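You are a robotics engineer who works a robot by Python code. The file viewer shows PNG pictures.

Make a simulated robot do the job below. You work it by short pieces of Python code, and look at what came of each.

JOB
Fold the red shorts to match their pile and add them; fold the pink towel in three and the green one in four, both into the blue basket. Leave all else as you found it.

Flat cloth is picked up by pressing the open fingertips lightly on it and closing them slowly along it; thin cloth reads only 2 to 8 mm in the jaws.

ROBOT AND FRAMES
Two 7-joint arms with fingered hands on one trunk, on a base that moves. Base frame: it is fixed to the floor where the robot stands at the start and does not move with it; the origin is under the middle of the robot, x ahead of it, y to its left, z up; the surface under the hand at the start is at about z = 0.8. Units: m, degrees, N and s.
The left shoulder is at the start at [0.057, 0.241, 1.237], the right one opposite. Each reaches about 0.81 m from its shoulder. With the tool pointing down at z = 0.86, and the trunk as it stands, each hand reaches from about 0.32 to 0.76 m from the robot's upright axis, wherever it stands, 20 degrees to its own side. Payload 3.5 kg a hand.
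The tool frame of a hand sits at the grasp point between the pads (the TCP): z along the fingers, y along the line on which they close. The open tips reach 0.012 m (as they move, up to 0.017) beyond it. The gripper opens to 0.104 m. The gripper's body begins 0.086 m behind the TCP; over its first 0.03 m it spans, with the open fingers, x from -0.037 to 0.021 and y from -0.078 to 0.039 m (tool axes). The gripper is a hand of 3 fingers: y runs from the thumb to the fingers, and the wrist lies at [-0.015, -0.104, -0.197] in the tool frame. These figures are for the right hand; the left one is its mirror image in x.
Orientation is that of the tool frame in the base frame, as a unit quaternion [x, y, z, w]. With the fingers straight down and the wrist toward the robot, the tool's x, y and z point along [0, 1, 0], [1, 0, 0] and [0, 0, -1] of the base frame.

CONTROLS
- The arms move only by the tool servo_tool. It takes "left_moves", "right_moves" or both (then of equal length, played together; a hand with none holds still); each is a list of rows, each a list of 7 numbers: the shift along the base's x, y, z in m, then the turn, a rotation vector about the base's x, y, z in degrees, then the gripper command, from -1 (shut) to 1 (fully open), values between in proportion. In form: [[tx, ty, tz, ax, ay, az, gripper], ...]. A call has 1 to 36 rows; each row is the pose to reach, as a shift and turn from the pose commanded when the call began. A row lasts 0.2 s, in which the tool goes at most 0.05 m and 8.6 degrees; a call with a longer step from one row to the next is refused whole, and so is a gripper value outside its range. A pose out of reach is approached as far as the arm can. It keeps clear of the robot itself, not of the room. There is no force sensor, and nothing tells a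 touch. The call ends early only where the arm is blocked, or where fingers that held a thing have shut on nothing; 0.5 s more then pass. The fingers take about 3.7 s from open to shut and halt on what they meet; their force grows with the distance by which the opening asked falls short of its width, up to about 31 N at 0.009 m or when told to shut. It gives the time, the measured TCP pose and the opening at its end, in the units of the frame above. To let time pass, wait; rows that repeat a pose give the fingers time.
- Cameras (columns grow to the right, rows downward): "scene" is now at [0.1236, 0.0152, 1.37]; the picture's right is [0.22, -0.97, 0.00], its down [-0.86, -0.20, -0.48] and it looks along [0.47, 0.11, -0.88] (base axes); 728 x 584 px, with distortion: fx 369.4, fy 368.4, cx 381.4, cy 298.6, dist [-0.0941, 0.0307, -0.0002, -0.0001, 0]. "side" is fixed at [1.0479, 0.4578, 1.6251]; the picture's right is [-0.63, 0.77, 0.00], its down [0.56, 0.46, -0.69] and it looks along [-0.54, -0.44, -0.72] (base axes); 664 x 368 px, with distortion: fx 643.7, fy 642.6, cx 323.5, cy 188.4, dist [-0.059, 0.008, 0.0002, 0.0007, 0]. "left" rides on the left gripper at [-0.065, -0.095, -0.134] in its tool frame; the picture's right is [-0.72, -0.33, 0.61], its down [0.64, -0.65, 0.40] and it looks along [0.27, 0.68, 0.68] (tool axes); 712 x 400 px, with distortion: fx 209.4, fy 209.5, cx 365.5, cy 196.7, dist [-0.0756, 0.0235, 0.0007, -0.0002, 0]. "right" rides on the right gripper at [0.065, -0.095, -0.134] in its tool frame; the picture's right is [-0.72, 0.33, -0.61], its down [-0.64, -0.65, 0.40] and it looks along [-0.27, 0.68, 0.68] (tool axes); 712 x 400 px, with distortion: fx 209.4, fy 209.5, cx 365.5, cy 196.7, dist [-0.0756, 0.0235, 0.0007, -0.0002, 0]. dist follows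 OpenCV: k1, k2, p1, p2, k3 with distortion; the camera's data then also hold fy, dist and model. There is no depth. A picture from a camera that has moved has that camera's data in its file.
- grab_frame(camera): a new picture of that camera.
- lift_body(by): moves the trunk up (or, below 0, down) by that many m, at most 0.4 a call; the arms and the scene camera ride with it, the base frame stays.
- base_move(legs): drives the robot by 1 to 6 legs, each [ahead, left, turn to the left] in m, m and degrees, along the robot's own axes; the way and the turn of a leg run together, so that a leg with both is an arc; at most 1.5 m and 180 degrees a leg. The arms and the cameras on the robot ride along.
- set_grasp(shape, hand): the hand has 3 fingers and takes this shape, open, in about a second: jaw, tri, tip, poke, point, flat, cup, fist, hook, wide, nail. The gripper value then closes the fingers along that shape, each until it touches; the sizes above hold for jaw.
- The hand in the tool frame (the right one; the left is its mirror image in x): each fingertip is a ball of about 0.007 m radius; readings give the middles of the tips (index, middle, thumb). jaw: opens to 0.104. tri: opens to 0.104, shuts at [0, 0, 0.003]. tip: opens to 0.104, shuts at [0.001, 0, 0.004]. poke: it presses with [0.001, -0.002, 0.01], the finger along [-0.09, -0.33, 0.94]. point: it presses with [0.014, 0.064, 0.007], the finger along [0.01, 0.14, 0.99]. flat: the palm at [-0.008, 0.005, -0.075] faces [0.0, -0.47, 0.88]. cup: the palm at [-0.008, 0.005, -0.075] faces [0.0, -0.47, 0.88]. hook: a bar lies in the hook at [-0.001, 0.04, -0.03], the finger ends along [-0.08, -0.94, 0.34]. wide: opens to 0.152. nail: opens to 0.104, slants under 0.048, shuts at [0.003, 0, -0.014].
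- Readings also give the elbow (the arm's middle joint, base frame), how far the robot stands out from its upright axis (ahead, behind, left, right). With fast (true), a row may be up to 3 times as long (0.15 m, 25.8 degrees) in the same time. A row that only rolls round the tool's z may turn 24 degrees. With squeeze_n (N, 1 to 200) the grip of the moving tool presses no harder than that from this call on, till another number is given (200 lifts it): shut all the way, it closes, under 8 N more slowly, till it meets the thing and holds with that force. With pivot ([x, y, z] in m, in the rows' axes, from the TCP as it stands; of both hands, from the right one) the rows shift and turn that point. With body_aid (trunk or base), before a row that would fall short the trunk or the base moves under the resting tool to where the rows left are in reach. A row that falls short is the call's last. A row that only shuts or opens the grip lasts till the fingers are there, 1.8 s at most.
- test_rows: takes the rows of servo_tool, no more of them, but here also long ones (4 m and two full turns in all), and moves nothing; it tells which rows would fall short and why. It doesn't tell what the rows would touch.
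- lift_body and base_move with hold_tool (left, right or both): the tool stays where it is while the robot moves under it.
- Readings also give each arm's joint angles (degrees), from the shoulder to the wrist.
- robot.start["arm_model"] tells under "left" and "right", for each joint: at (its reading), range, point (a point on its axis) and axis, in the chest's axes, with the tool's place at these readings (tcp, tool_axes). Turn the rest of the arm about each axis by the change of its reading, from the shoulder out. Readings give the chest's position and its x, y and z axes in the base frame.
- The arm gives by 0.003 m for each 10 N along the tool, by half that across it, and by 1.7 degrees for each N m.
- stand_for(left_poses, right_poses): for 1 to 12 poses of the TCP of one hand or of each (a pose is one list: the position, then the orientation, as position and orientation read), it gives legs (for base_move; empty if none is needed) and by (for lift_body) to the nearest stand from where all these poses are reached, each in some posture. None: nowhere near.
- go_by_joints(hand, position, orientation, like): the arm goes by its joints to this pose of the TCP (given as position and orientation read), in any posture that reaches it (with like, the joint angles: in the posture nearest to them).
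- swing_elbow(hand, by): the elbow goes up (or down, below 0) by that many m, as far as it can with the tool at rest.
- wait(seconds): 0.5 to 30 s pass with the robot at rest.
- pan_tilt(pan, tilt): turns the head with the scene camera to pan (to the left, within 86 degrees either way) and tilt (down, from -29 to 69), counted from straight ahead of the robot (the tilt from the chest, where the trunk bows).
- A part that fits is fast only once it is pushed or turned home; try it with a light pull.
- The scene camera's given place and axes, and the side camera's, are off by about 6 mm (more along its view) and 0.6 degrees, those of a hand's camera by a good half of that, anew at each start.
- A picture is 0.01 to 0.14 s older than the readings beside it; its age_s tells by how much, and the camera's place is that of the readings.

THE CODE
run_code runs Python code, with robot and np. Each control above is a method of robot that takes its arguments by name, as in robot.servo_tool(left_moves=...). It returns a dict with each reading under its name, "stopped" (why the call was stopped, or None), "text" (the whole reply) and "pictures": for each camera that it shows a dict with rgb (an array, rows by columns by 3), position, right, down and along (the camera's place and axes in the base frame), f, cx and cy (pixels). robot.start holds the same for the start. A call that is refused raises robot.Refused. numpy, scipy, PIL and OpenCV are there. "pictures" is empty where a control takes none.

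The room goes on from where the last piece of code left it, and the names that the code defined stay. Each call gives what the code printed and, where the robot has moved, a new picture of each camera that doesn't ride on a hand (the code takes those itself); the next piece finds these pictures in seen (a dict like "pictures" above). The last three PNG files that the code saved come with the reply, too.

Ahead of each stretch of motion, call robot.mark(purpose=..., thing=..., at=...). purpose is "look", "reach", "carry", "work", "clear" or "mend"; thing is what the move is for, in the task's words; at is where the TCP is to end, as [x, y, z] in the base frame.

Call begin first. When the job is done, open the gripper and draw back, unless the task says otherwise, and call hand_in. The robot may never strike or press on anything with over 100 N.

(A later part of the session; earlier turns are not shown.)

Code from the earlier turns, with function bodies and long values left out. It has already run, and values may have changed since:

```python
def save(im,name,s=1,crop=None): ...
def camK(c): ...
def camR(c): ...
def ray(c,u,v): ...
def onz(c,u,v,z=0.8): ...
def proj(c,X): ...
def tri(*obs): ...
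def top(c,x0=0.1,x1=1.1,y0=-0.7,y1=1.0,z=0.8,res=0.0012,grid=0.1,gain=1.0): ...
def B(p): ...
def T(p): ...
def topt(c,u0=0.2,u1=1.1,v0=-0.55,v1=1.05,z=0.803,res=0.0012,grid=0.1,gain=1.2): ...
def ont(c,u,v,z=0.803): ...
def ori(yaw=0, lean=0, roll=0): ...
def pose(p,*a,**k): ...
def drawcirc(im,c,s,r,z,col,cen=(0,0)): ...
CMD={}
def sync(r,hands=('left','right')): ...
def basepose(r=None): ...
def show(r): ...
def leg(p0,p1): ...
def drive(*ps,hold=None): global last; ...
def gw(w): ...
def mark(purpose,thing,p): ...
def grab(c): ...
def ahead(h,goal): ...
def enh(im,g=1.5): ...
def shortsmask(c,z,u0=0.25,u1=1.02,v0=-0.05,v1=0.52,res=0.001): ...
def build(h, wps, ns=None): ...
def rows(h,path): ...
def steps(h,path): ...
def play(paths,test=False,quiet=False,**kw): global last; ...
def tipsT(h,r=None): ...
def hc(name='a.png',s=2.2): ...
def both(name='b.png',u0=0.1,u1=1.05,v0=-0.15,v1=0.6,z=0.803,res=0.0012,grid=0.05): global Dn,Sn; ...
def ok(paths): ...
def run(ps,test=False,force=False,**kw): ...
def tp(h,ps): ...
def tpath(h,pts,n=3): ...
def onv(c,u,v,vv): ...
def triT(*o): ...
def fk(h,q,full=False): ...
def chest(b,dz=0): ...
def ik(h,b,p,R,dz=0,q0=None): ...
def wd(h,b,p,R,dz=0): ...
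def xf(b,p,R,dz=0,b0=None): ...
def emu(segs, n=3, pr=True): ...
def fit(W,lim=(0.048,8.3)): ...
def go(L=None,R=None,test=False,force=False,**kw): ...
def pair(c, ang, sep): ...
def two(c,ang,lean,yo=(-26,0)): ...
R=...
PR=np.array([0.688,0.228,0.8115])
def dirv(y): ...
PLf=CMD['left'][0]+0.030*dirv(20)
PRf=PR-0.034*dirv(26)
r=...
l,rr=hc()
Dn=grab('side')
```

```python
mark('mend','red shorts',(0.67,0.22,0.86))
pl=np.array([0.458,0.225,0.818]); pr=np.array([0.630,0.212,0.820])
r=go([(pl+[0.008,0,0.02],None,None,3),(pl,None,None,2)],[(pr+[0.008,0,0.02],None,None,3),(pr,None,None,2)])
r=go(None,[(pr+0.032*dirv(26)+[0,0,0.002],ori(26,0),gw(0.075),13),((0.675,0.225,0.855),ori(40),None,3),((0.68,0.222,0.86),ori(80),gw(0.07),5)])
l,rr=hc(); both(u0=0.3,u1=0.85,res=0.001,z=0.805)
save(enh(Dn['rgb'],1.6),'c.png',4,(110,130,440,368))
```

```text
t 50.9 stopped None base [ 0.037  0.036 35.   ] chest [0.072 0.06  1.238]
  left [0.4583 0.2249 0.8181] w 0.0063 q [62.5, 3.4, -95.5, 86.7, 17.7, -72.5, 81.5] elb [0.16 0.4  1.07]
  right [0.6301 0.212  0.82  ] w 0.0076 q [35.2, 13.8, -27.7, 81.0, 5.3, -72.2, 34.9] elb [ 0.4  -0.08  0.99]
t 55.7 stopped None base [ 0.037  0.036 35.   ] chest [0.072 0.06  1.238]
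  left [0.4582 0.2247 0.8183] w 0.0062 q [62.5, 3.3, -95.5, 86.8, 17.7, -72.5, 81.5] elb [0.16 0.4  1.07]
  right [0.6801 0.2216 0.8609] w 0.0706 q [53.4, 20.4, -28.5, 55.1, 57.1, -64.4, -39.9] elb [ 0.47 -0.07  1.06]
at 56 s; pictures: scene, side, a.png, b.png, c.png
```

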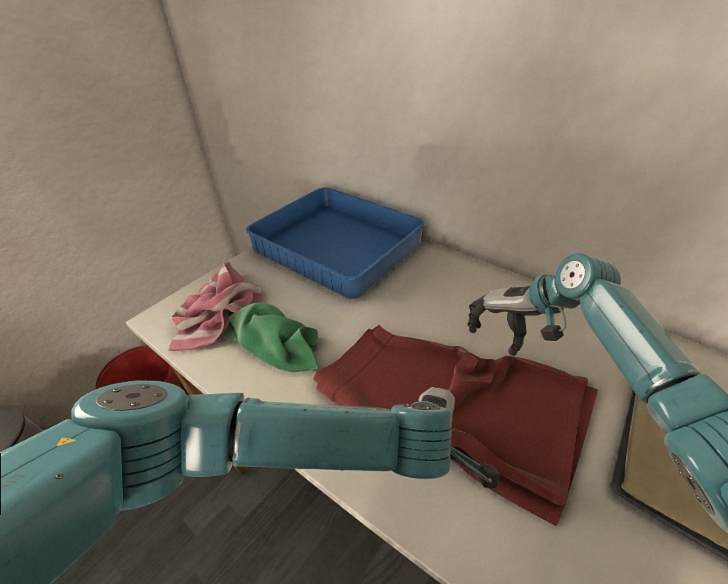

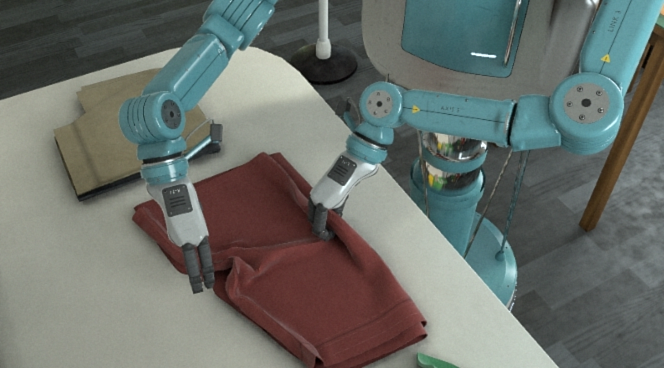

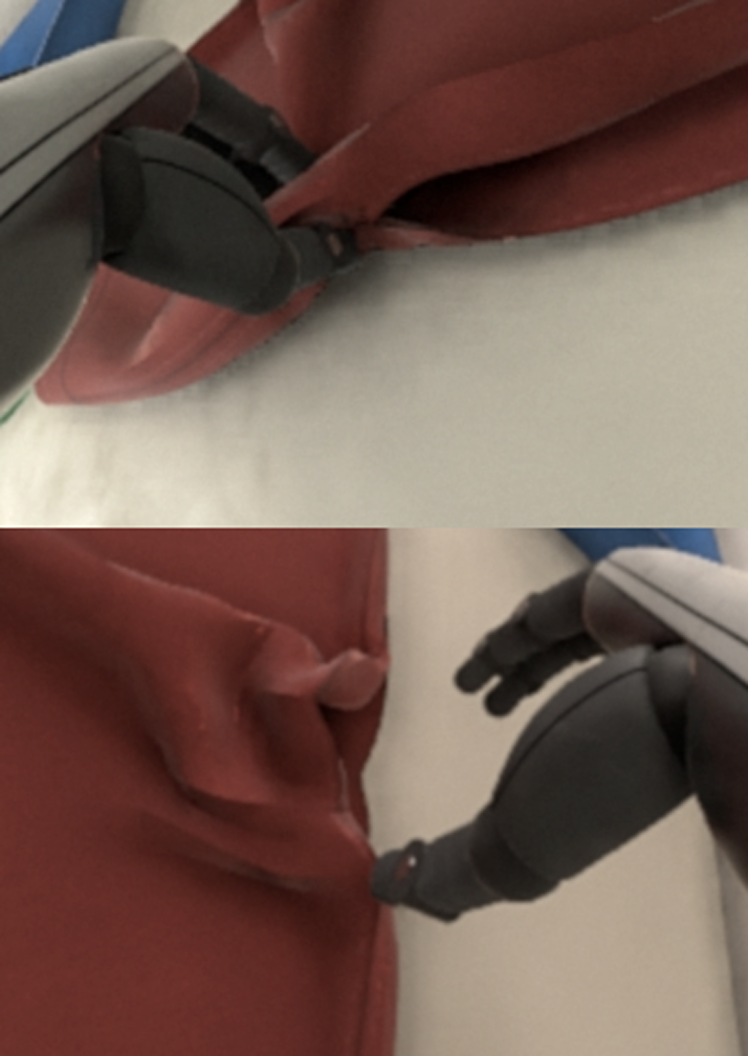

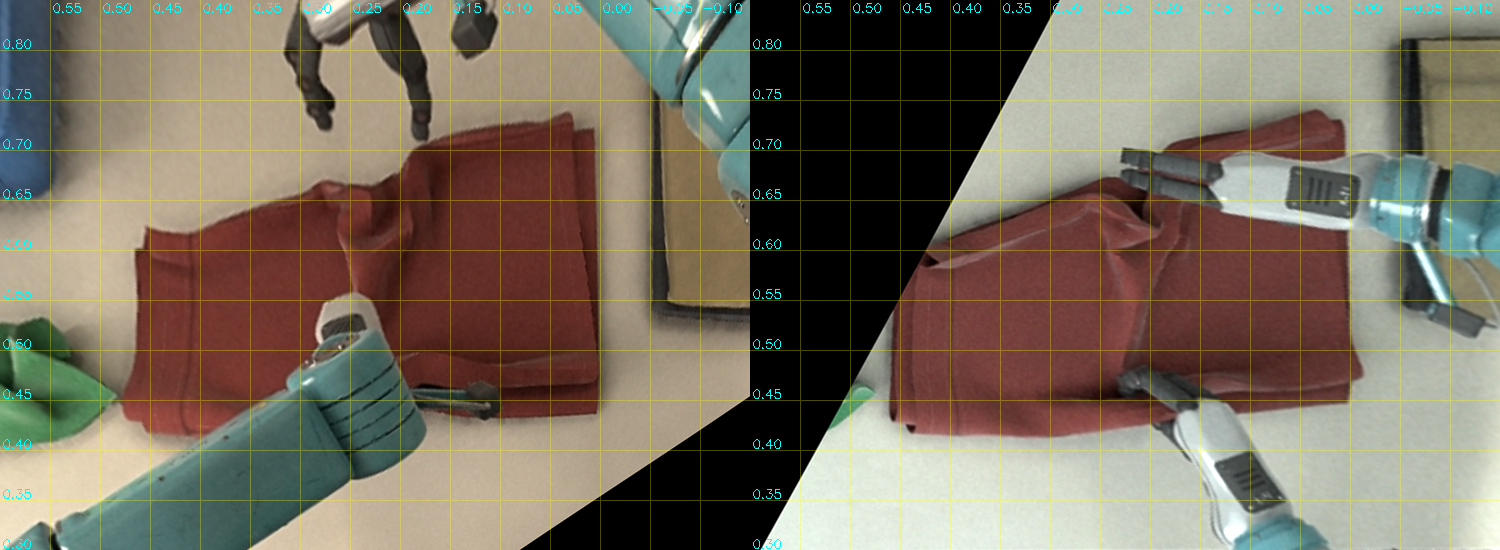

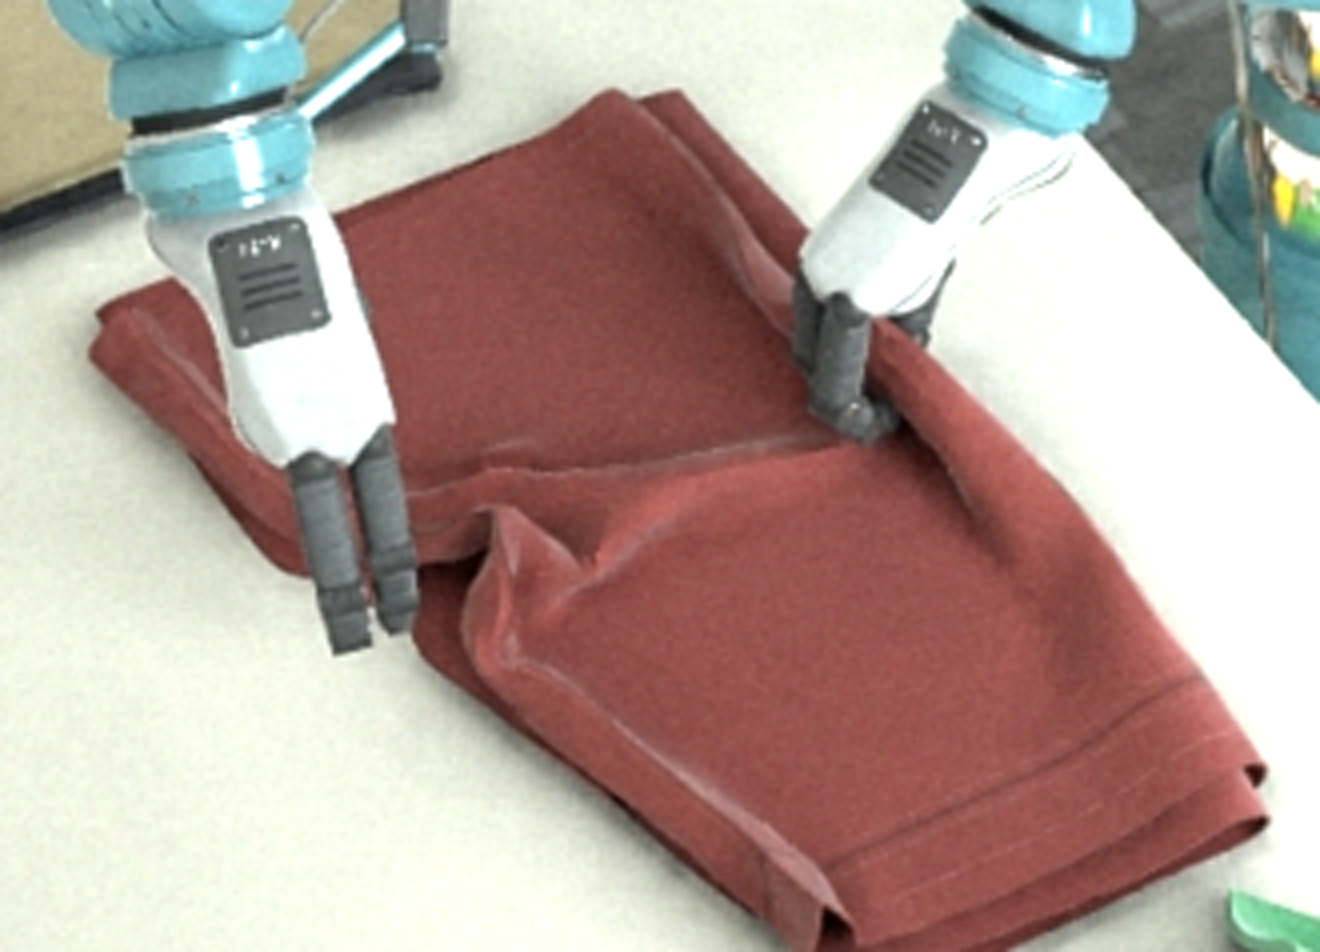

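```python
save(enh(rr['rgb'],1.9),'a.png',5.5,(210,130,430,360))
save(np.hstack([topt(c,0.55,0.78,0.1,0.35,z=0.803,res=0.0005,grid=0.025,gain=1.7) for c in (rr,Dn,Sn)]),'b.png')
save(enh(l['rgb'],1.7),'c.png',5,(280,80,500,260))
```

```text
at 56 s; pictures: a.png, b.png, c.png
```

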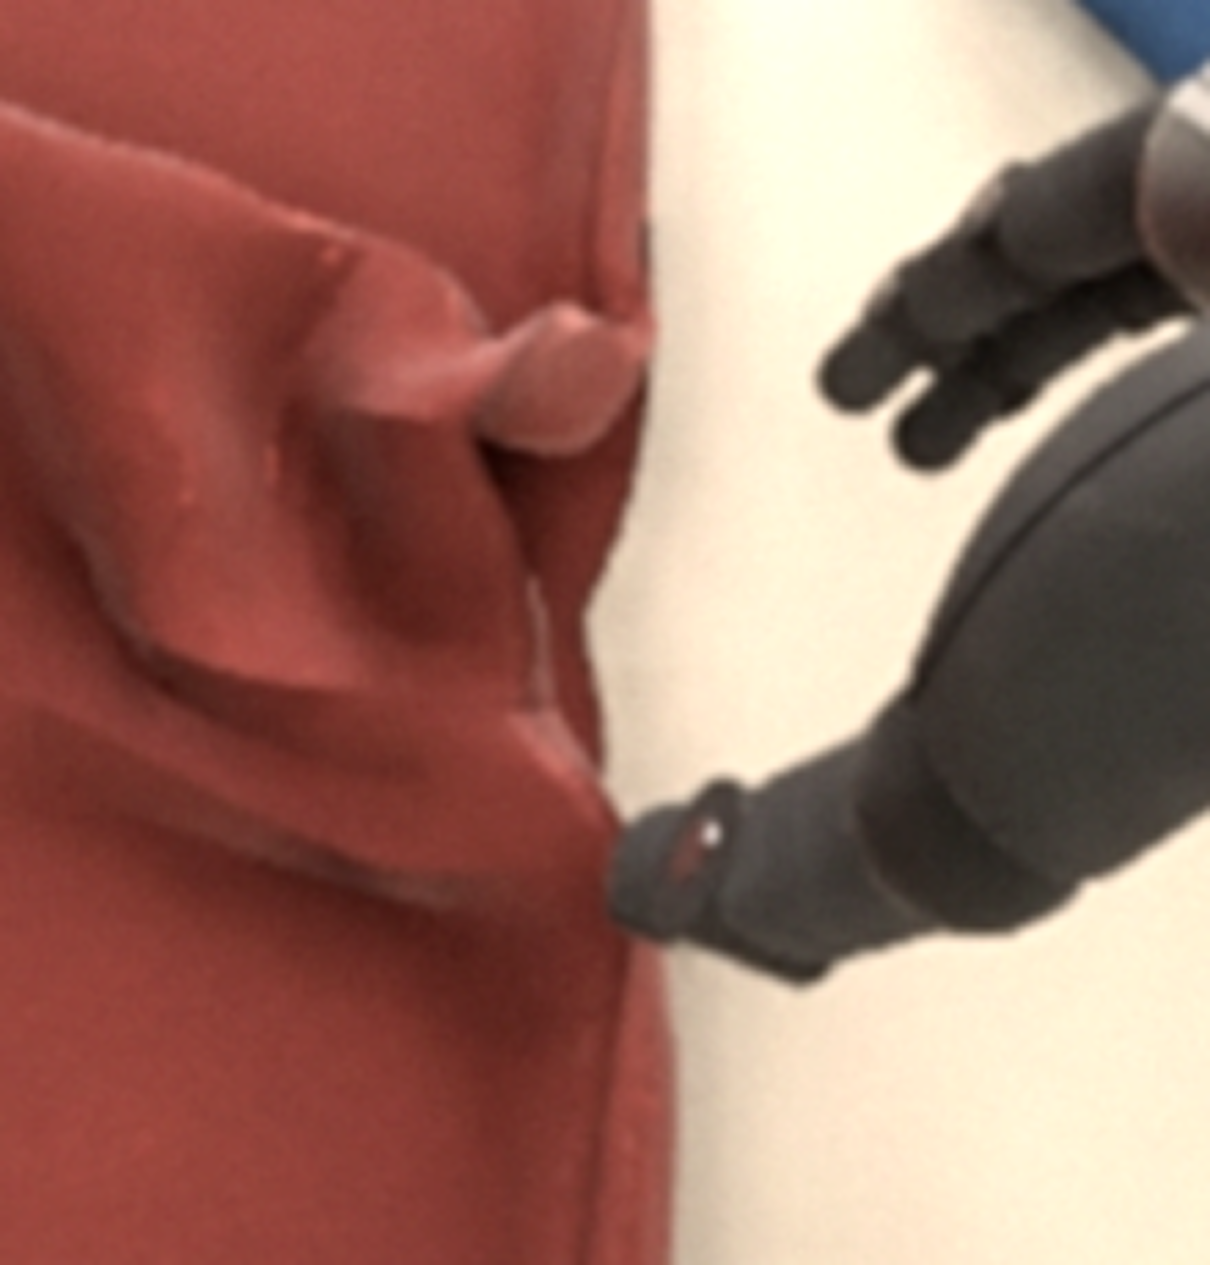

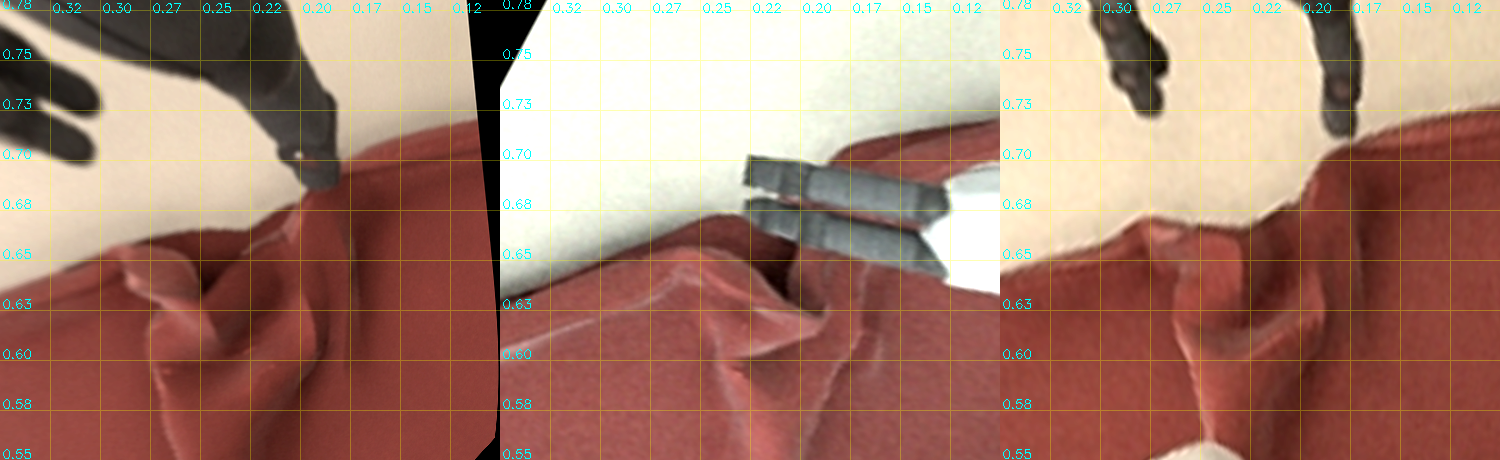

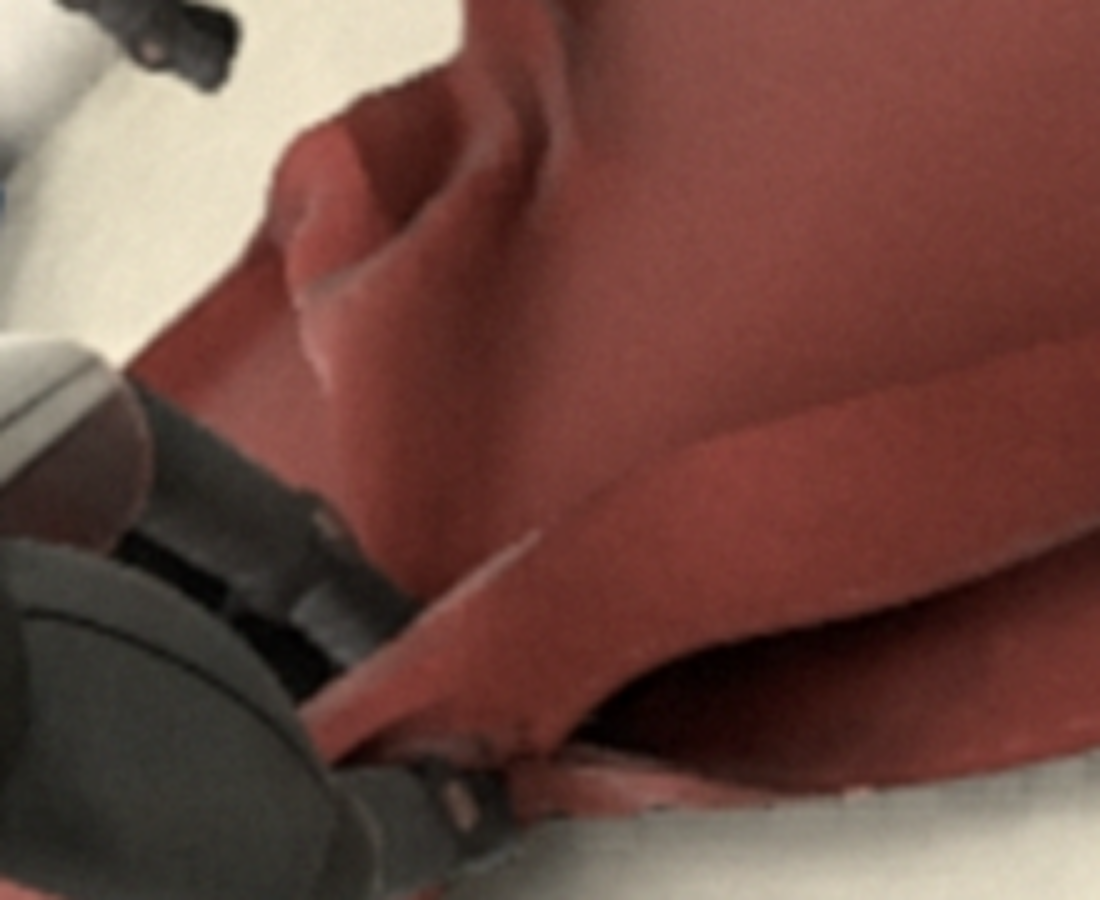

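```python
mark('mend','red shorts',(0.44,0.40,0.87))
p0=CMD['left'][0].copy()
L=[(p0+[-0.003,-0.035,0.003],None,None,4),(p0+[-0.003,-0.035,0.003]-0.026*dirv(20),ori(20,0),gw(0.06),11),((0.425,0.19,0.865),ori(28),None,3),((0.44,0.405,0.865),ori(84),gw(0.065),8)]
R=[((0.68,0.18,0.90),ori(65),None,4),((0.62,-0.03,0.96),ori(35),gw(0.104),11),(None,None,None,3),(None,None,None,8)]
if go(L,R,test=True):
    r=go(L,R)
    l,rr=hc(); both(u0=0.3,u1=0.85,res=0.001,z=0.81)
    save(enh(Dn['rgb'],1.6),'c.png',4,(110,130,440,368))
```

```text
{'left': (np.float64(0.0428), np.float64(7.0)), 'right': (np.float64(0.0279), np.float64(3.75))} every row is in reach
t 61.4 stopped None base [ 0.037  0.036 35.   ] chest [0.072 0.059 1.239]
  left [0.4396 0.4052 0.865 ] w 0.0651 q [62.9, 6.0, -75.7, 74.6, 21.3, -103.9, 109.0] elb [0.16 0.42 1.08]
  right [ 0.6199 -0.0303  0.9601] w 0.1022 q [3.7, 55.6, 7.4, 123.1, 47.2, -77.3, 23.4] elb [ 0.39 -0.32  1.07]
at 61 s; pictures: scene, side, a.png, b.png, c.png
```

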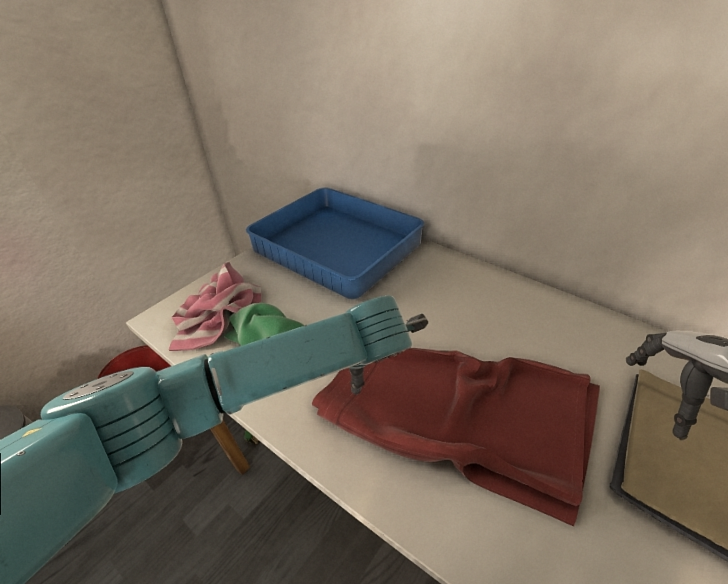

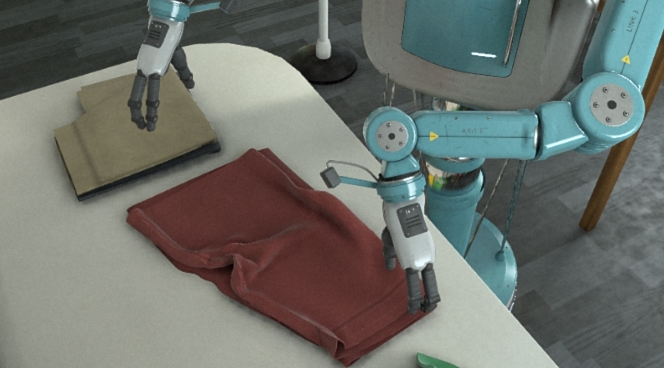

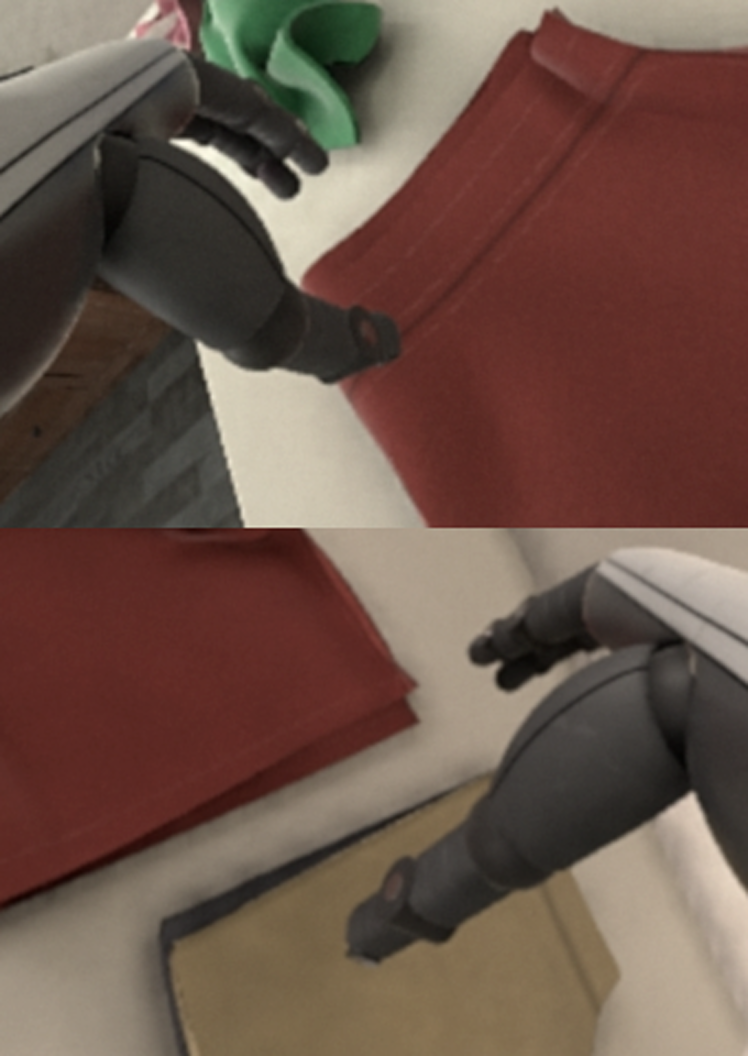

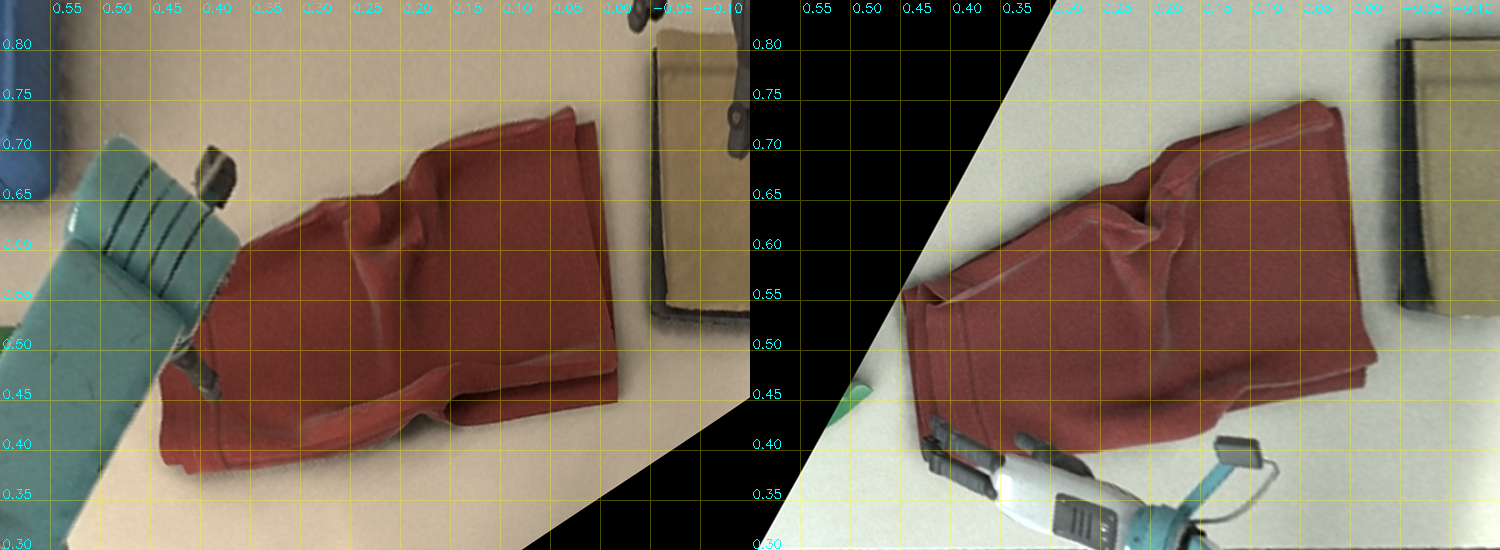

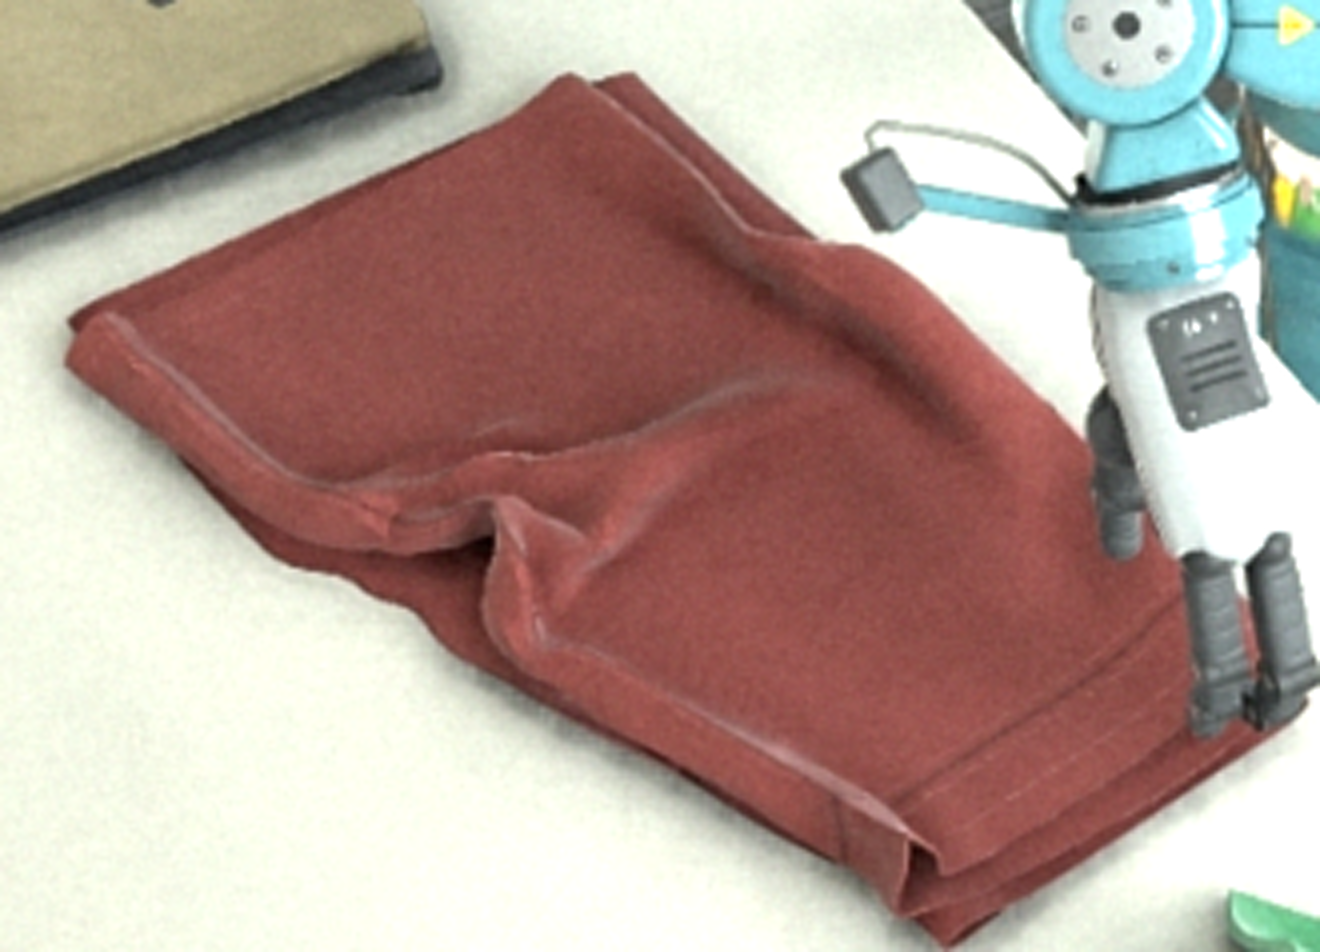

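```python
save(np.vstack([np.hstack([topt(c,0.33,0.62,0.3,0.52,z=z,res=0.0005,grid=0.025,gain=1.5) for c in (l,Dn,Sn)]) for z in (0.805,0.82)]),'b.png')
```

```text
at 61 s; pictures: b.png
```

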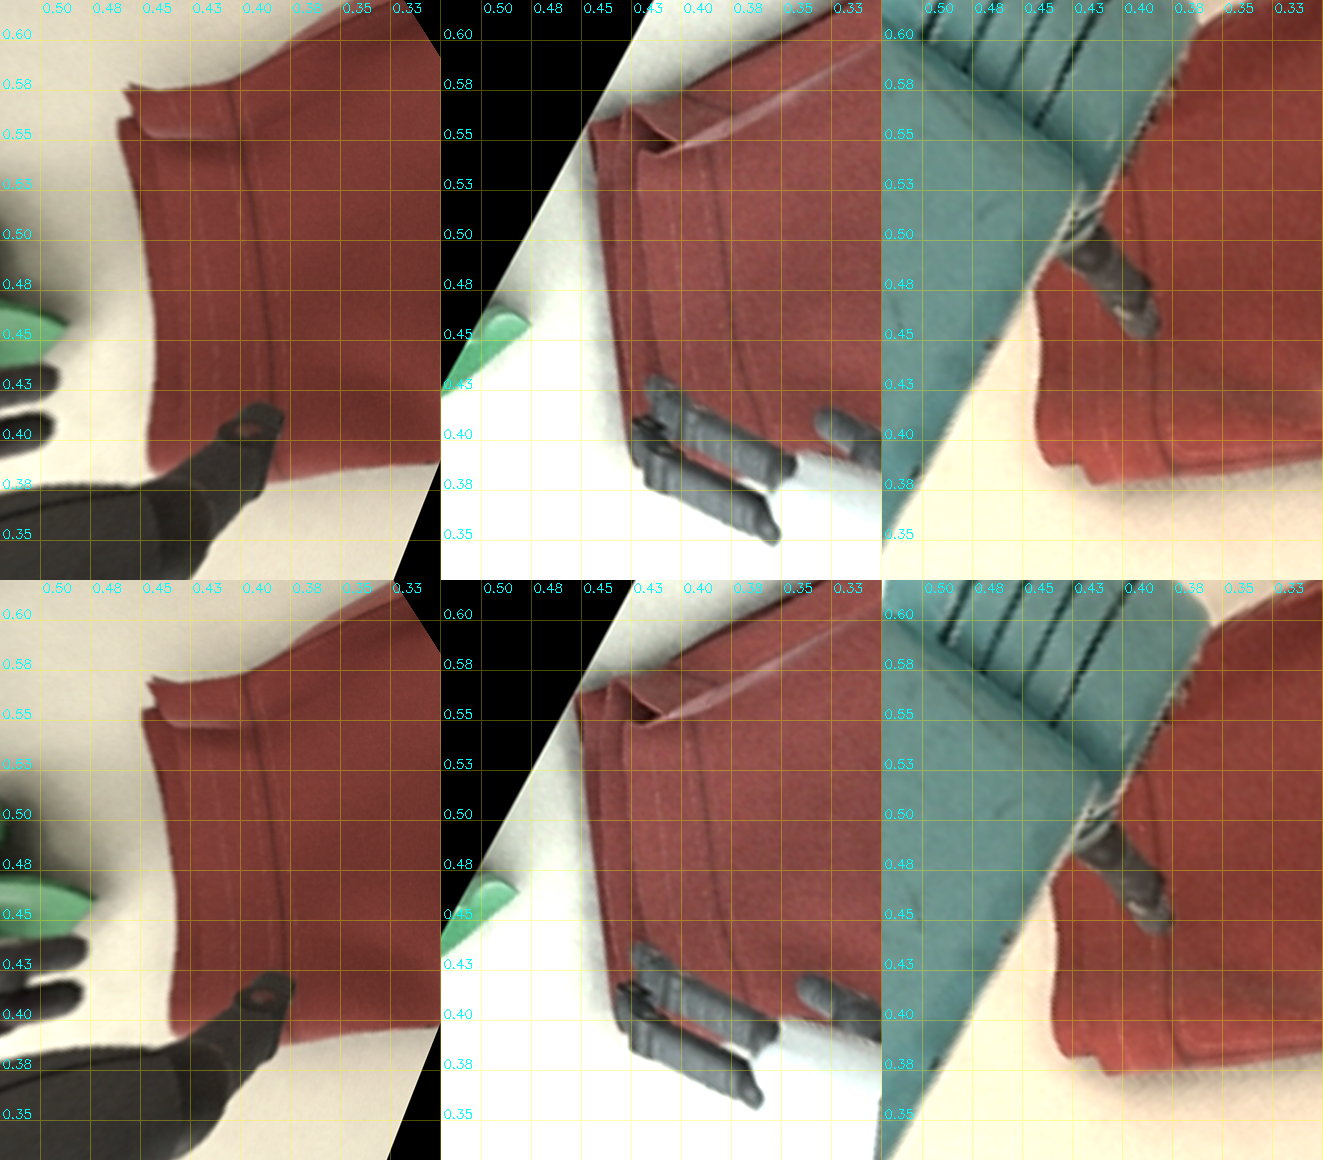

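```python
P=np.array([0.413,0.412,0.8125])
mark('reach','red shorts',P)
r=go([(P+[0.002,0,0.022],ori(88,-1),gw(0.06),3),(P,None,None,3)])
l0,_=hc('b.png')
Pf=P-0.025*dirv(88)
r=go([(Pf,None,gw(0.006),11),(None,None,-1,2)])
print(r['left_fingertips'])
l,rr=hc(); Dn=grab('side')
save(enh(Dn['rgb'],1.5),'c.png',5,(290,200,470,368))
```

```text
t 62.9 stopped None base [ 0.037  0.036 35.   ] chest [0.072 0.059 1.239]
  left [0.4133 0.4116 0.8145] w 0.0608 q [57.1, 8.0, -75.9, 73.6, 18.5, -100.8, 113.3] elb [0.14 0.42 1.05]
  right [ 0.6199 -0.0303  0.9603] w 0.1022 q [3.7, 55.6, 7.4, 123.1, 47.2, -77.3, 23.4] elb [ 0.39 -0.32  1.07]
t 66.3 stopped None base [ 0.037  0.036 34.9  ] chest [0.072 0.059 1.239]
  left [0.4123 0.3865 0.814 ] w 0.0071 q [56.0, 5.8, -76.4, 74.5, 17.4, -103.1, 115.2] elb [0.14 0.41 1.05]
  right [ 0.6199 -0.0305  0.9603] w 0.1022 q [3.7, 55.6, 7.4, 123.1, 47.2, -77.3, 23.4] elb [ 0.39 -0.32  1.07]
[[-0.0144, 0.0108, 0.002], [0.0108, 0.0112, 0.0026], [-0.0017, -0.0009, 0.0001]]
at 67 s; pictures: scene, side, b.png, a.png, c.png
```

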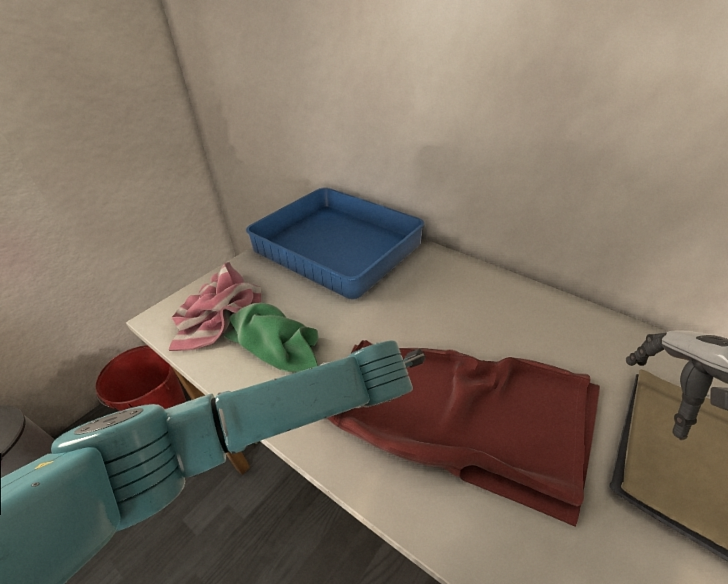

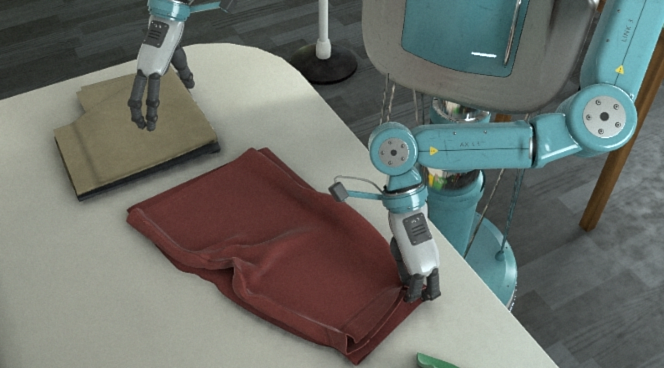

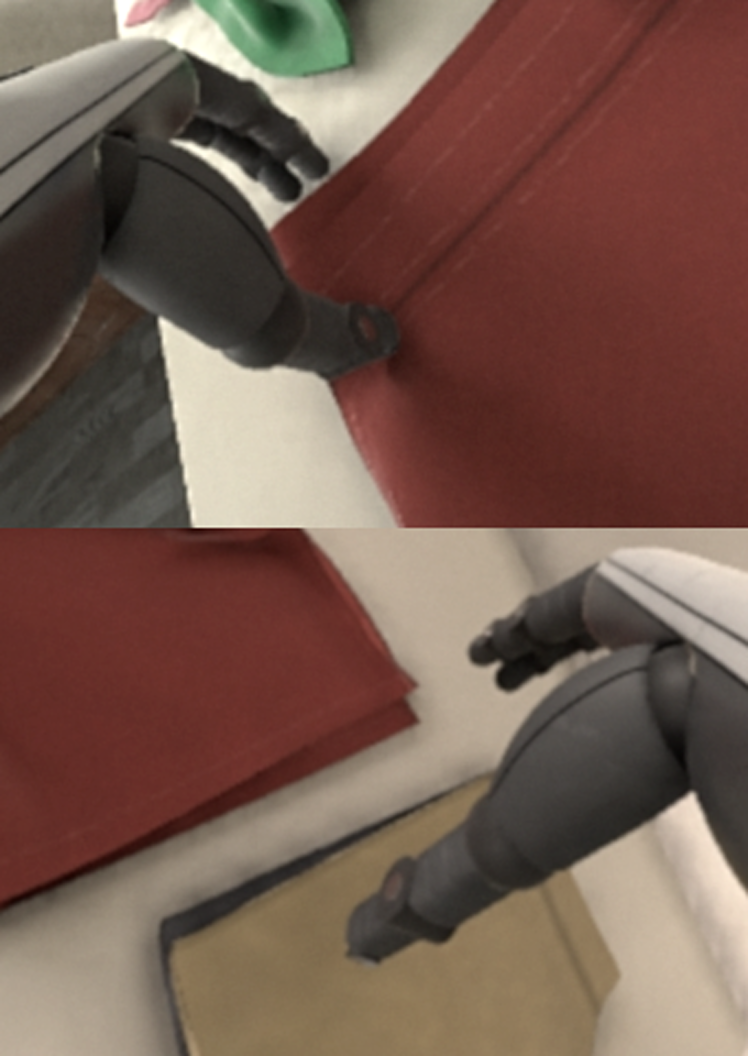

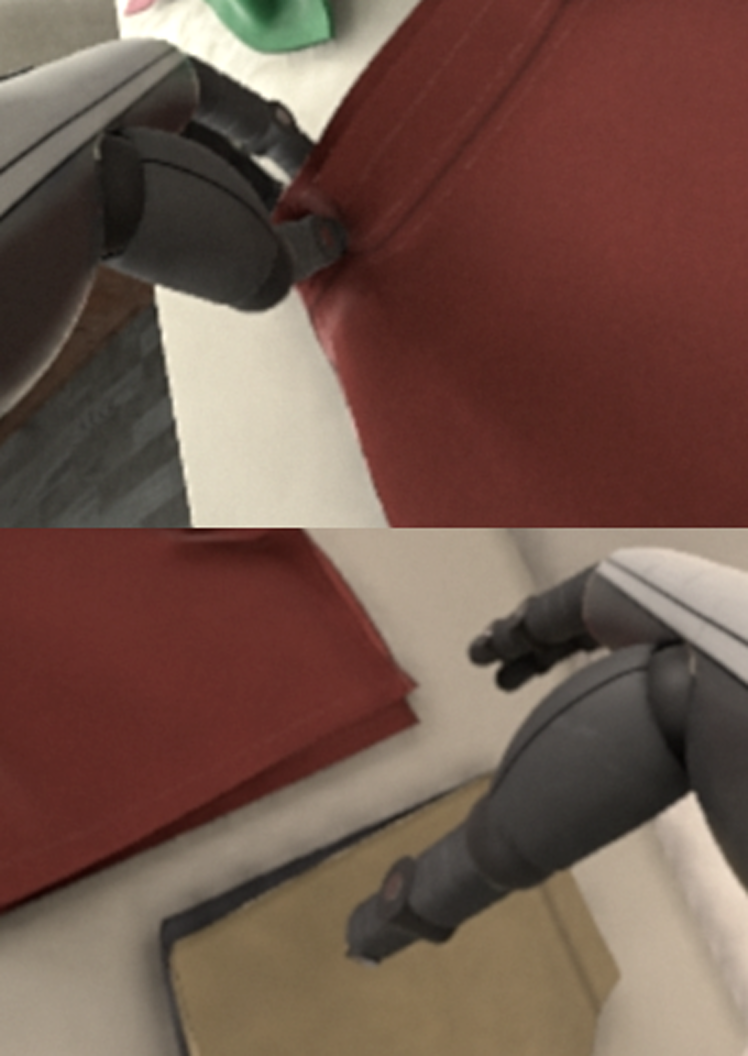

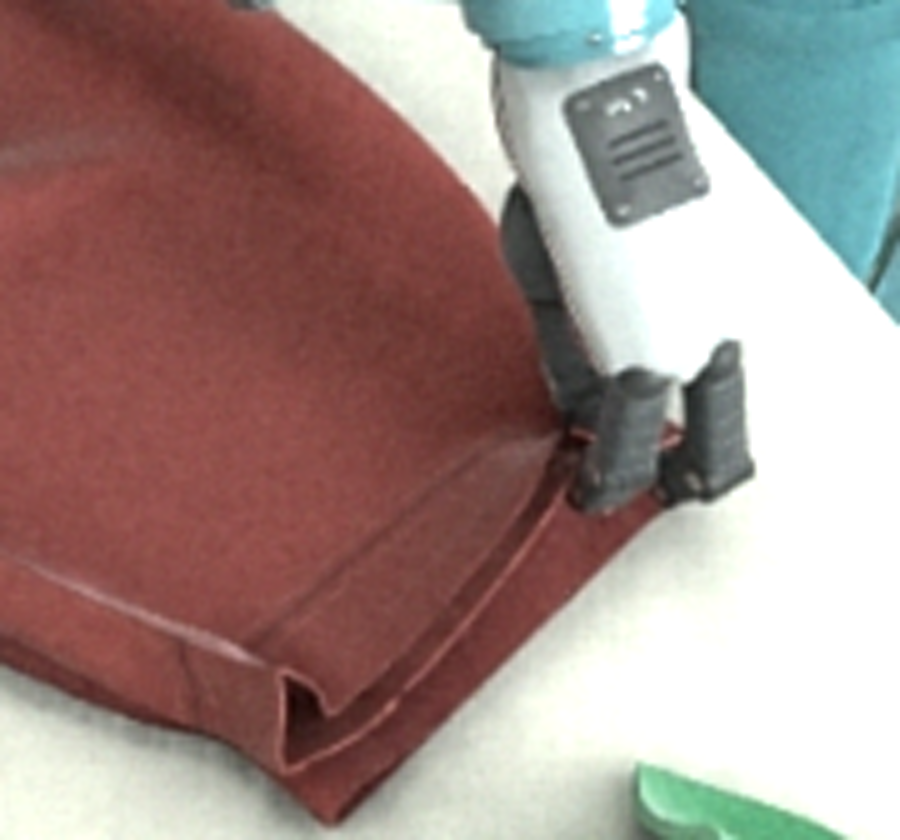

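```python
L=[(Pf+[0,-0.003,0.03],ori(88),None,2),((0.44,0.36,0.97),ori(75,10),None,4),((0.48,0.33,1.13),ori(50,25),None,6)]
mark('carry','red shorts',L[-1][0])
r=go(L)
l,rr=hc(); Dn=grab('side'); Sn=grab('scene')
save(enh(Dn['rgb'],1.3),'c.png',3,(130,0,500,368))
save(np.vstack([enh(l['rgb']),enh(rr['rgb'])]),'b.png',1.6)
```

```text
t 69.9 stopped None base [ 0.037  0.036 35.   ] chest [0.072 0.06  1.238]
  left [0.4801 0.3294 1.1301] w 0.0063 q [110.3, 3.8, -98.4, 102.0, 44.9, -103.2, 109.2] elb [0.2  0.43 1.31]
  right [ 0.6201 -0.0302  0.9603] w 0.1022 q [3.7, 55.6, 7.4, 123.2, 47.3, -77.4, 23.5] elb [ 0.39 -0.32  1.07]
at 72 s; pictures: scene, side, a.png, c.png, b.png
```

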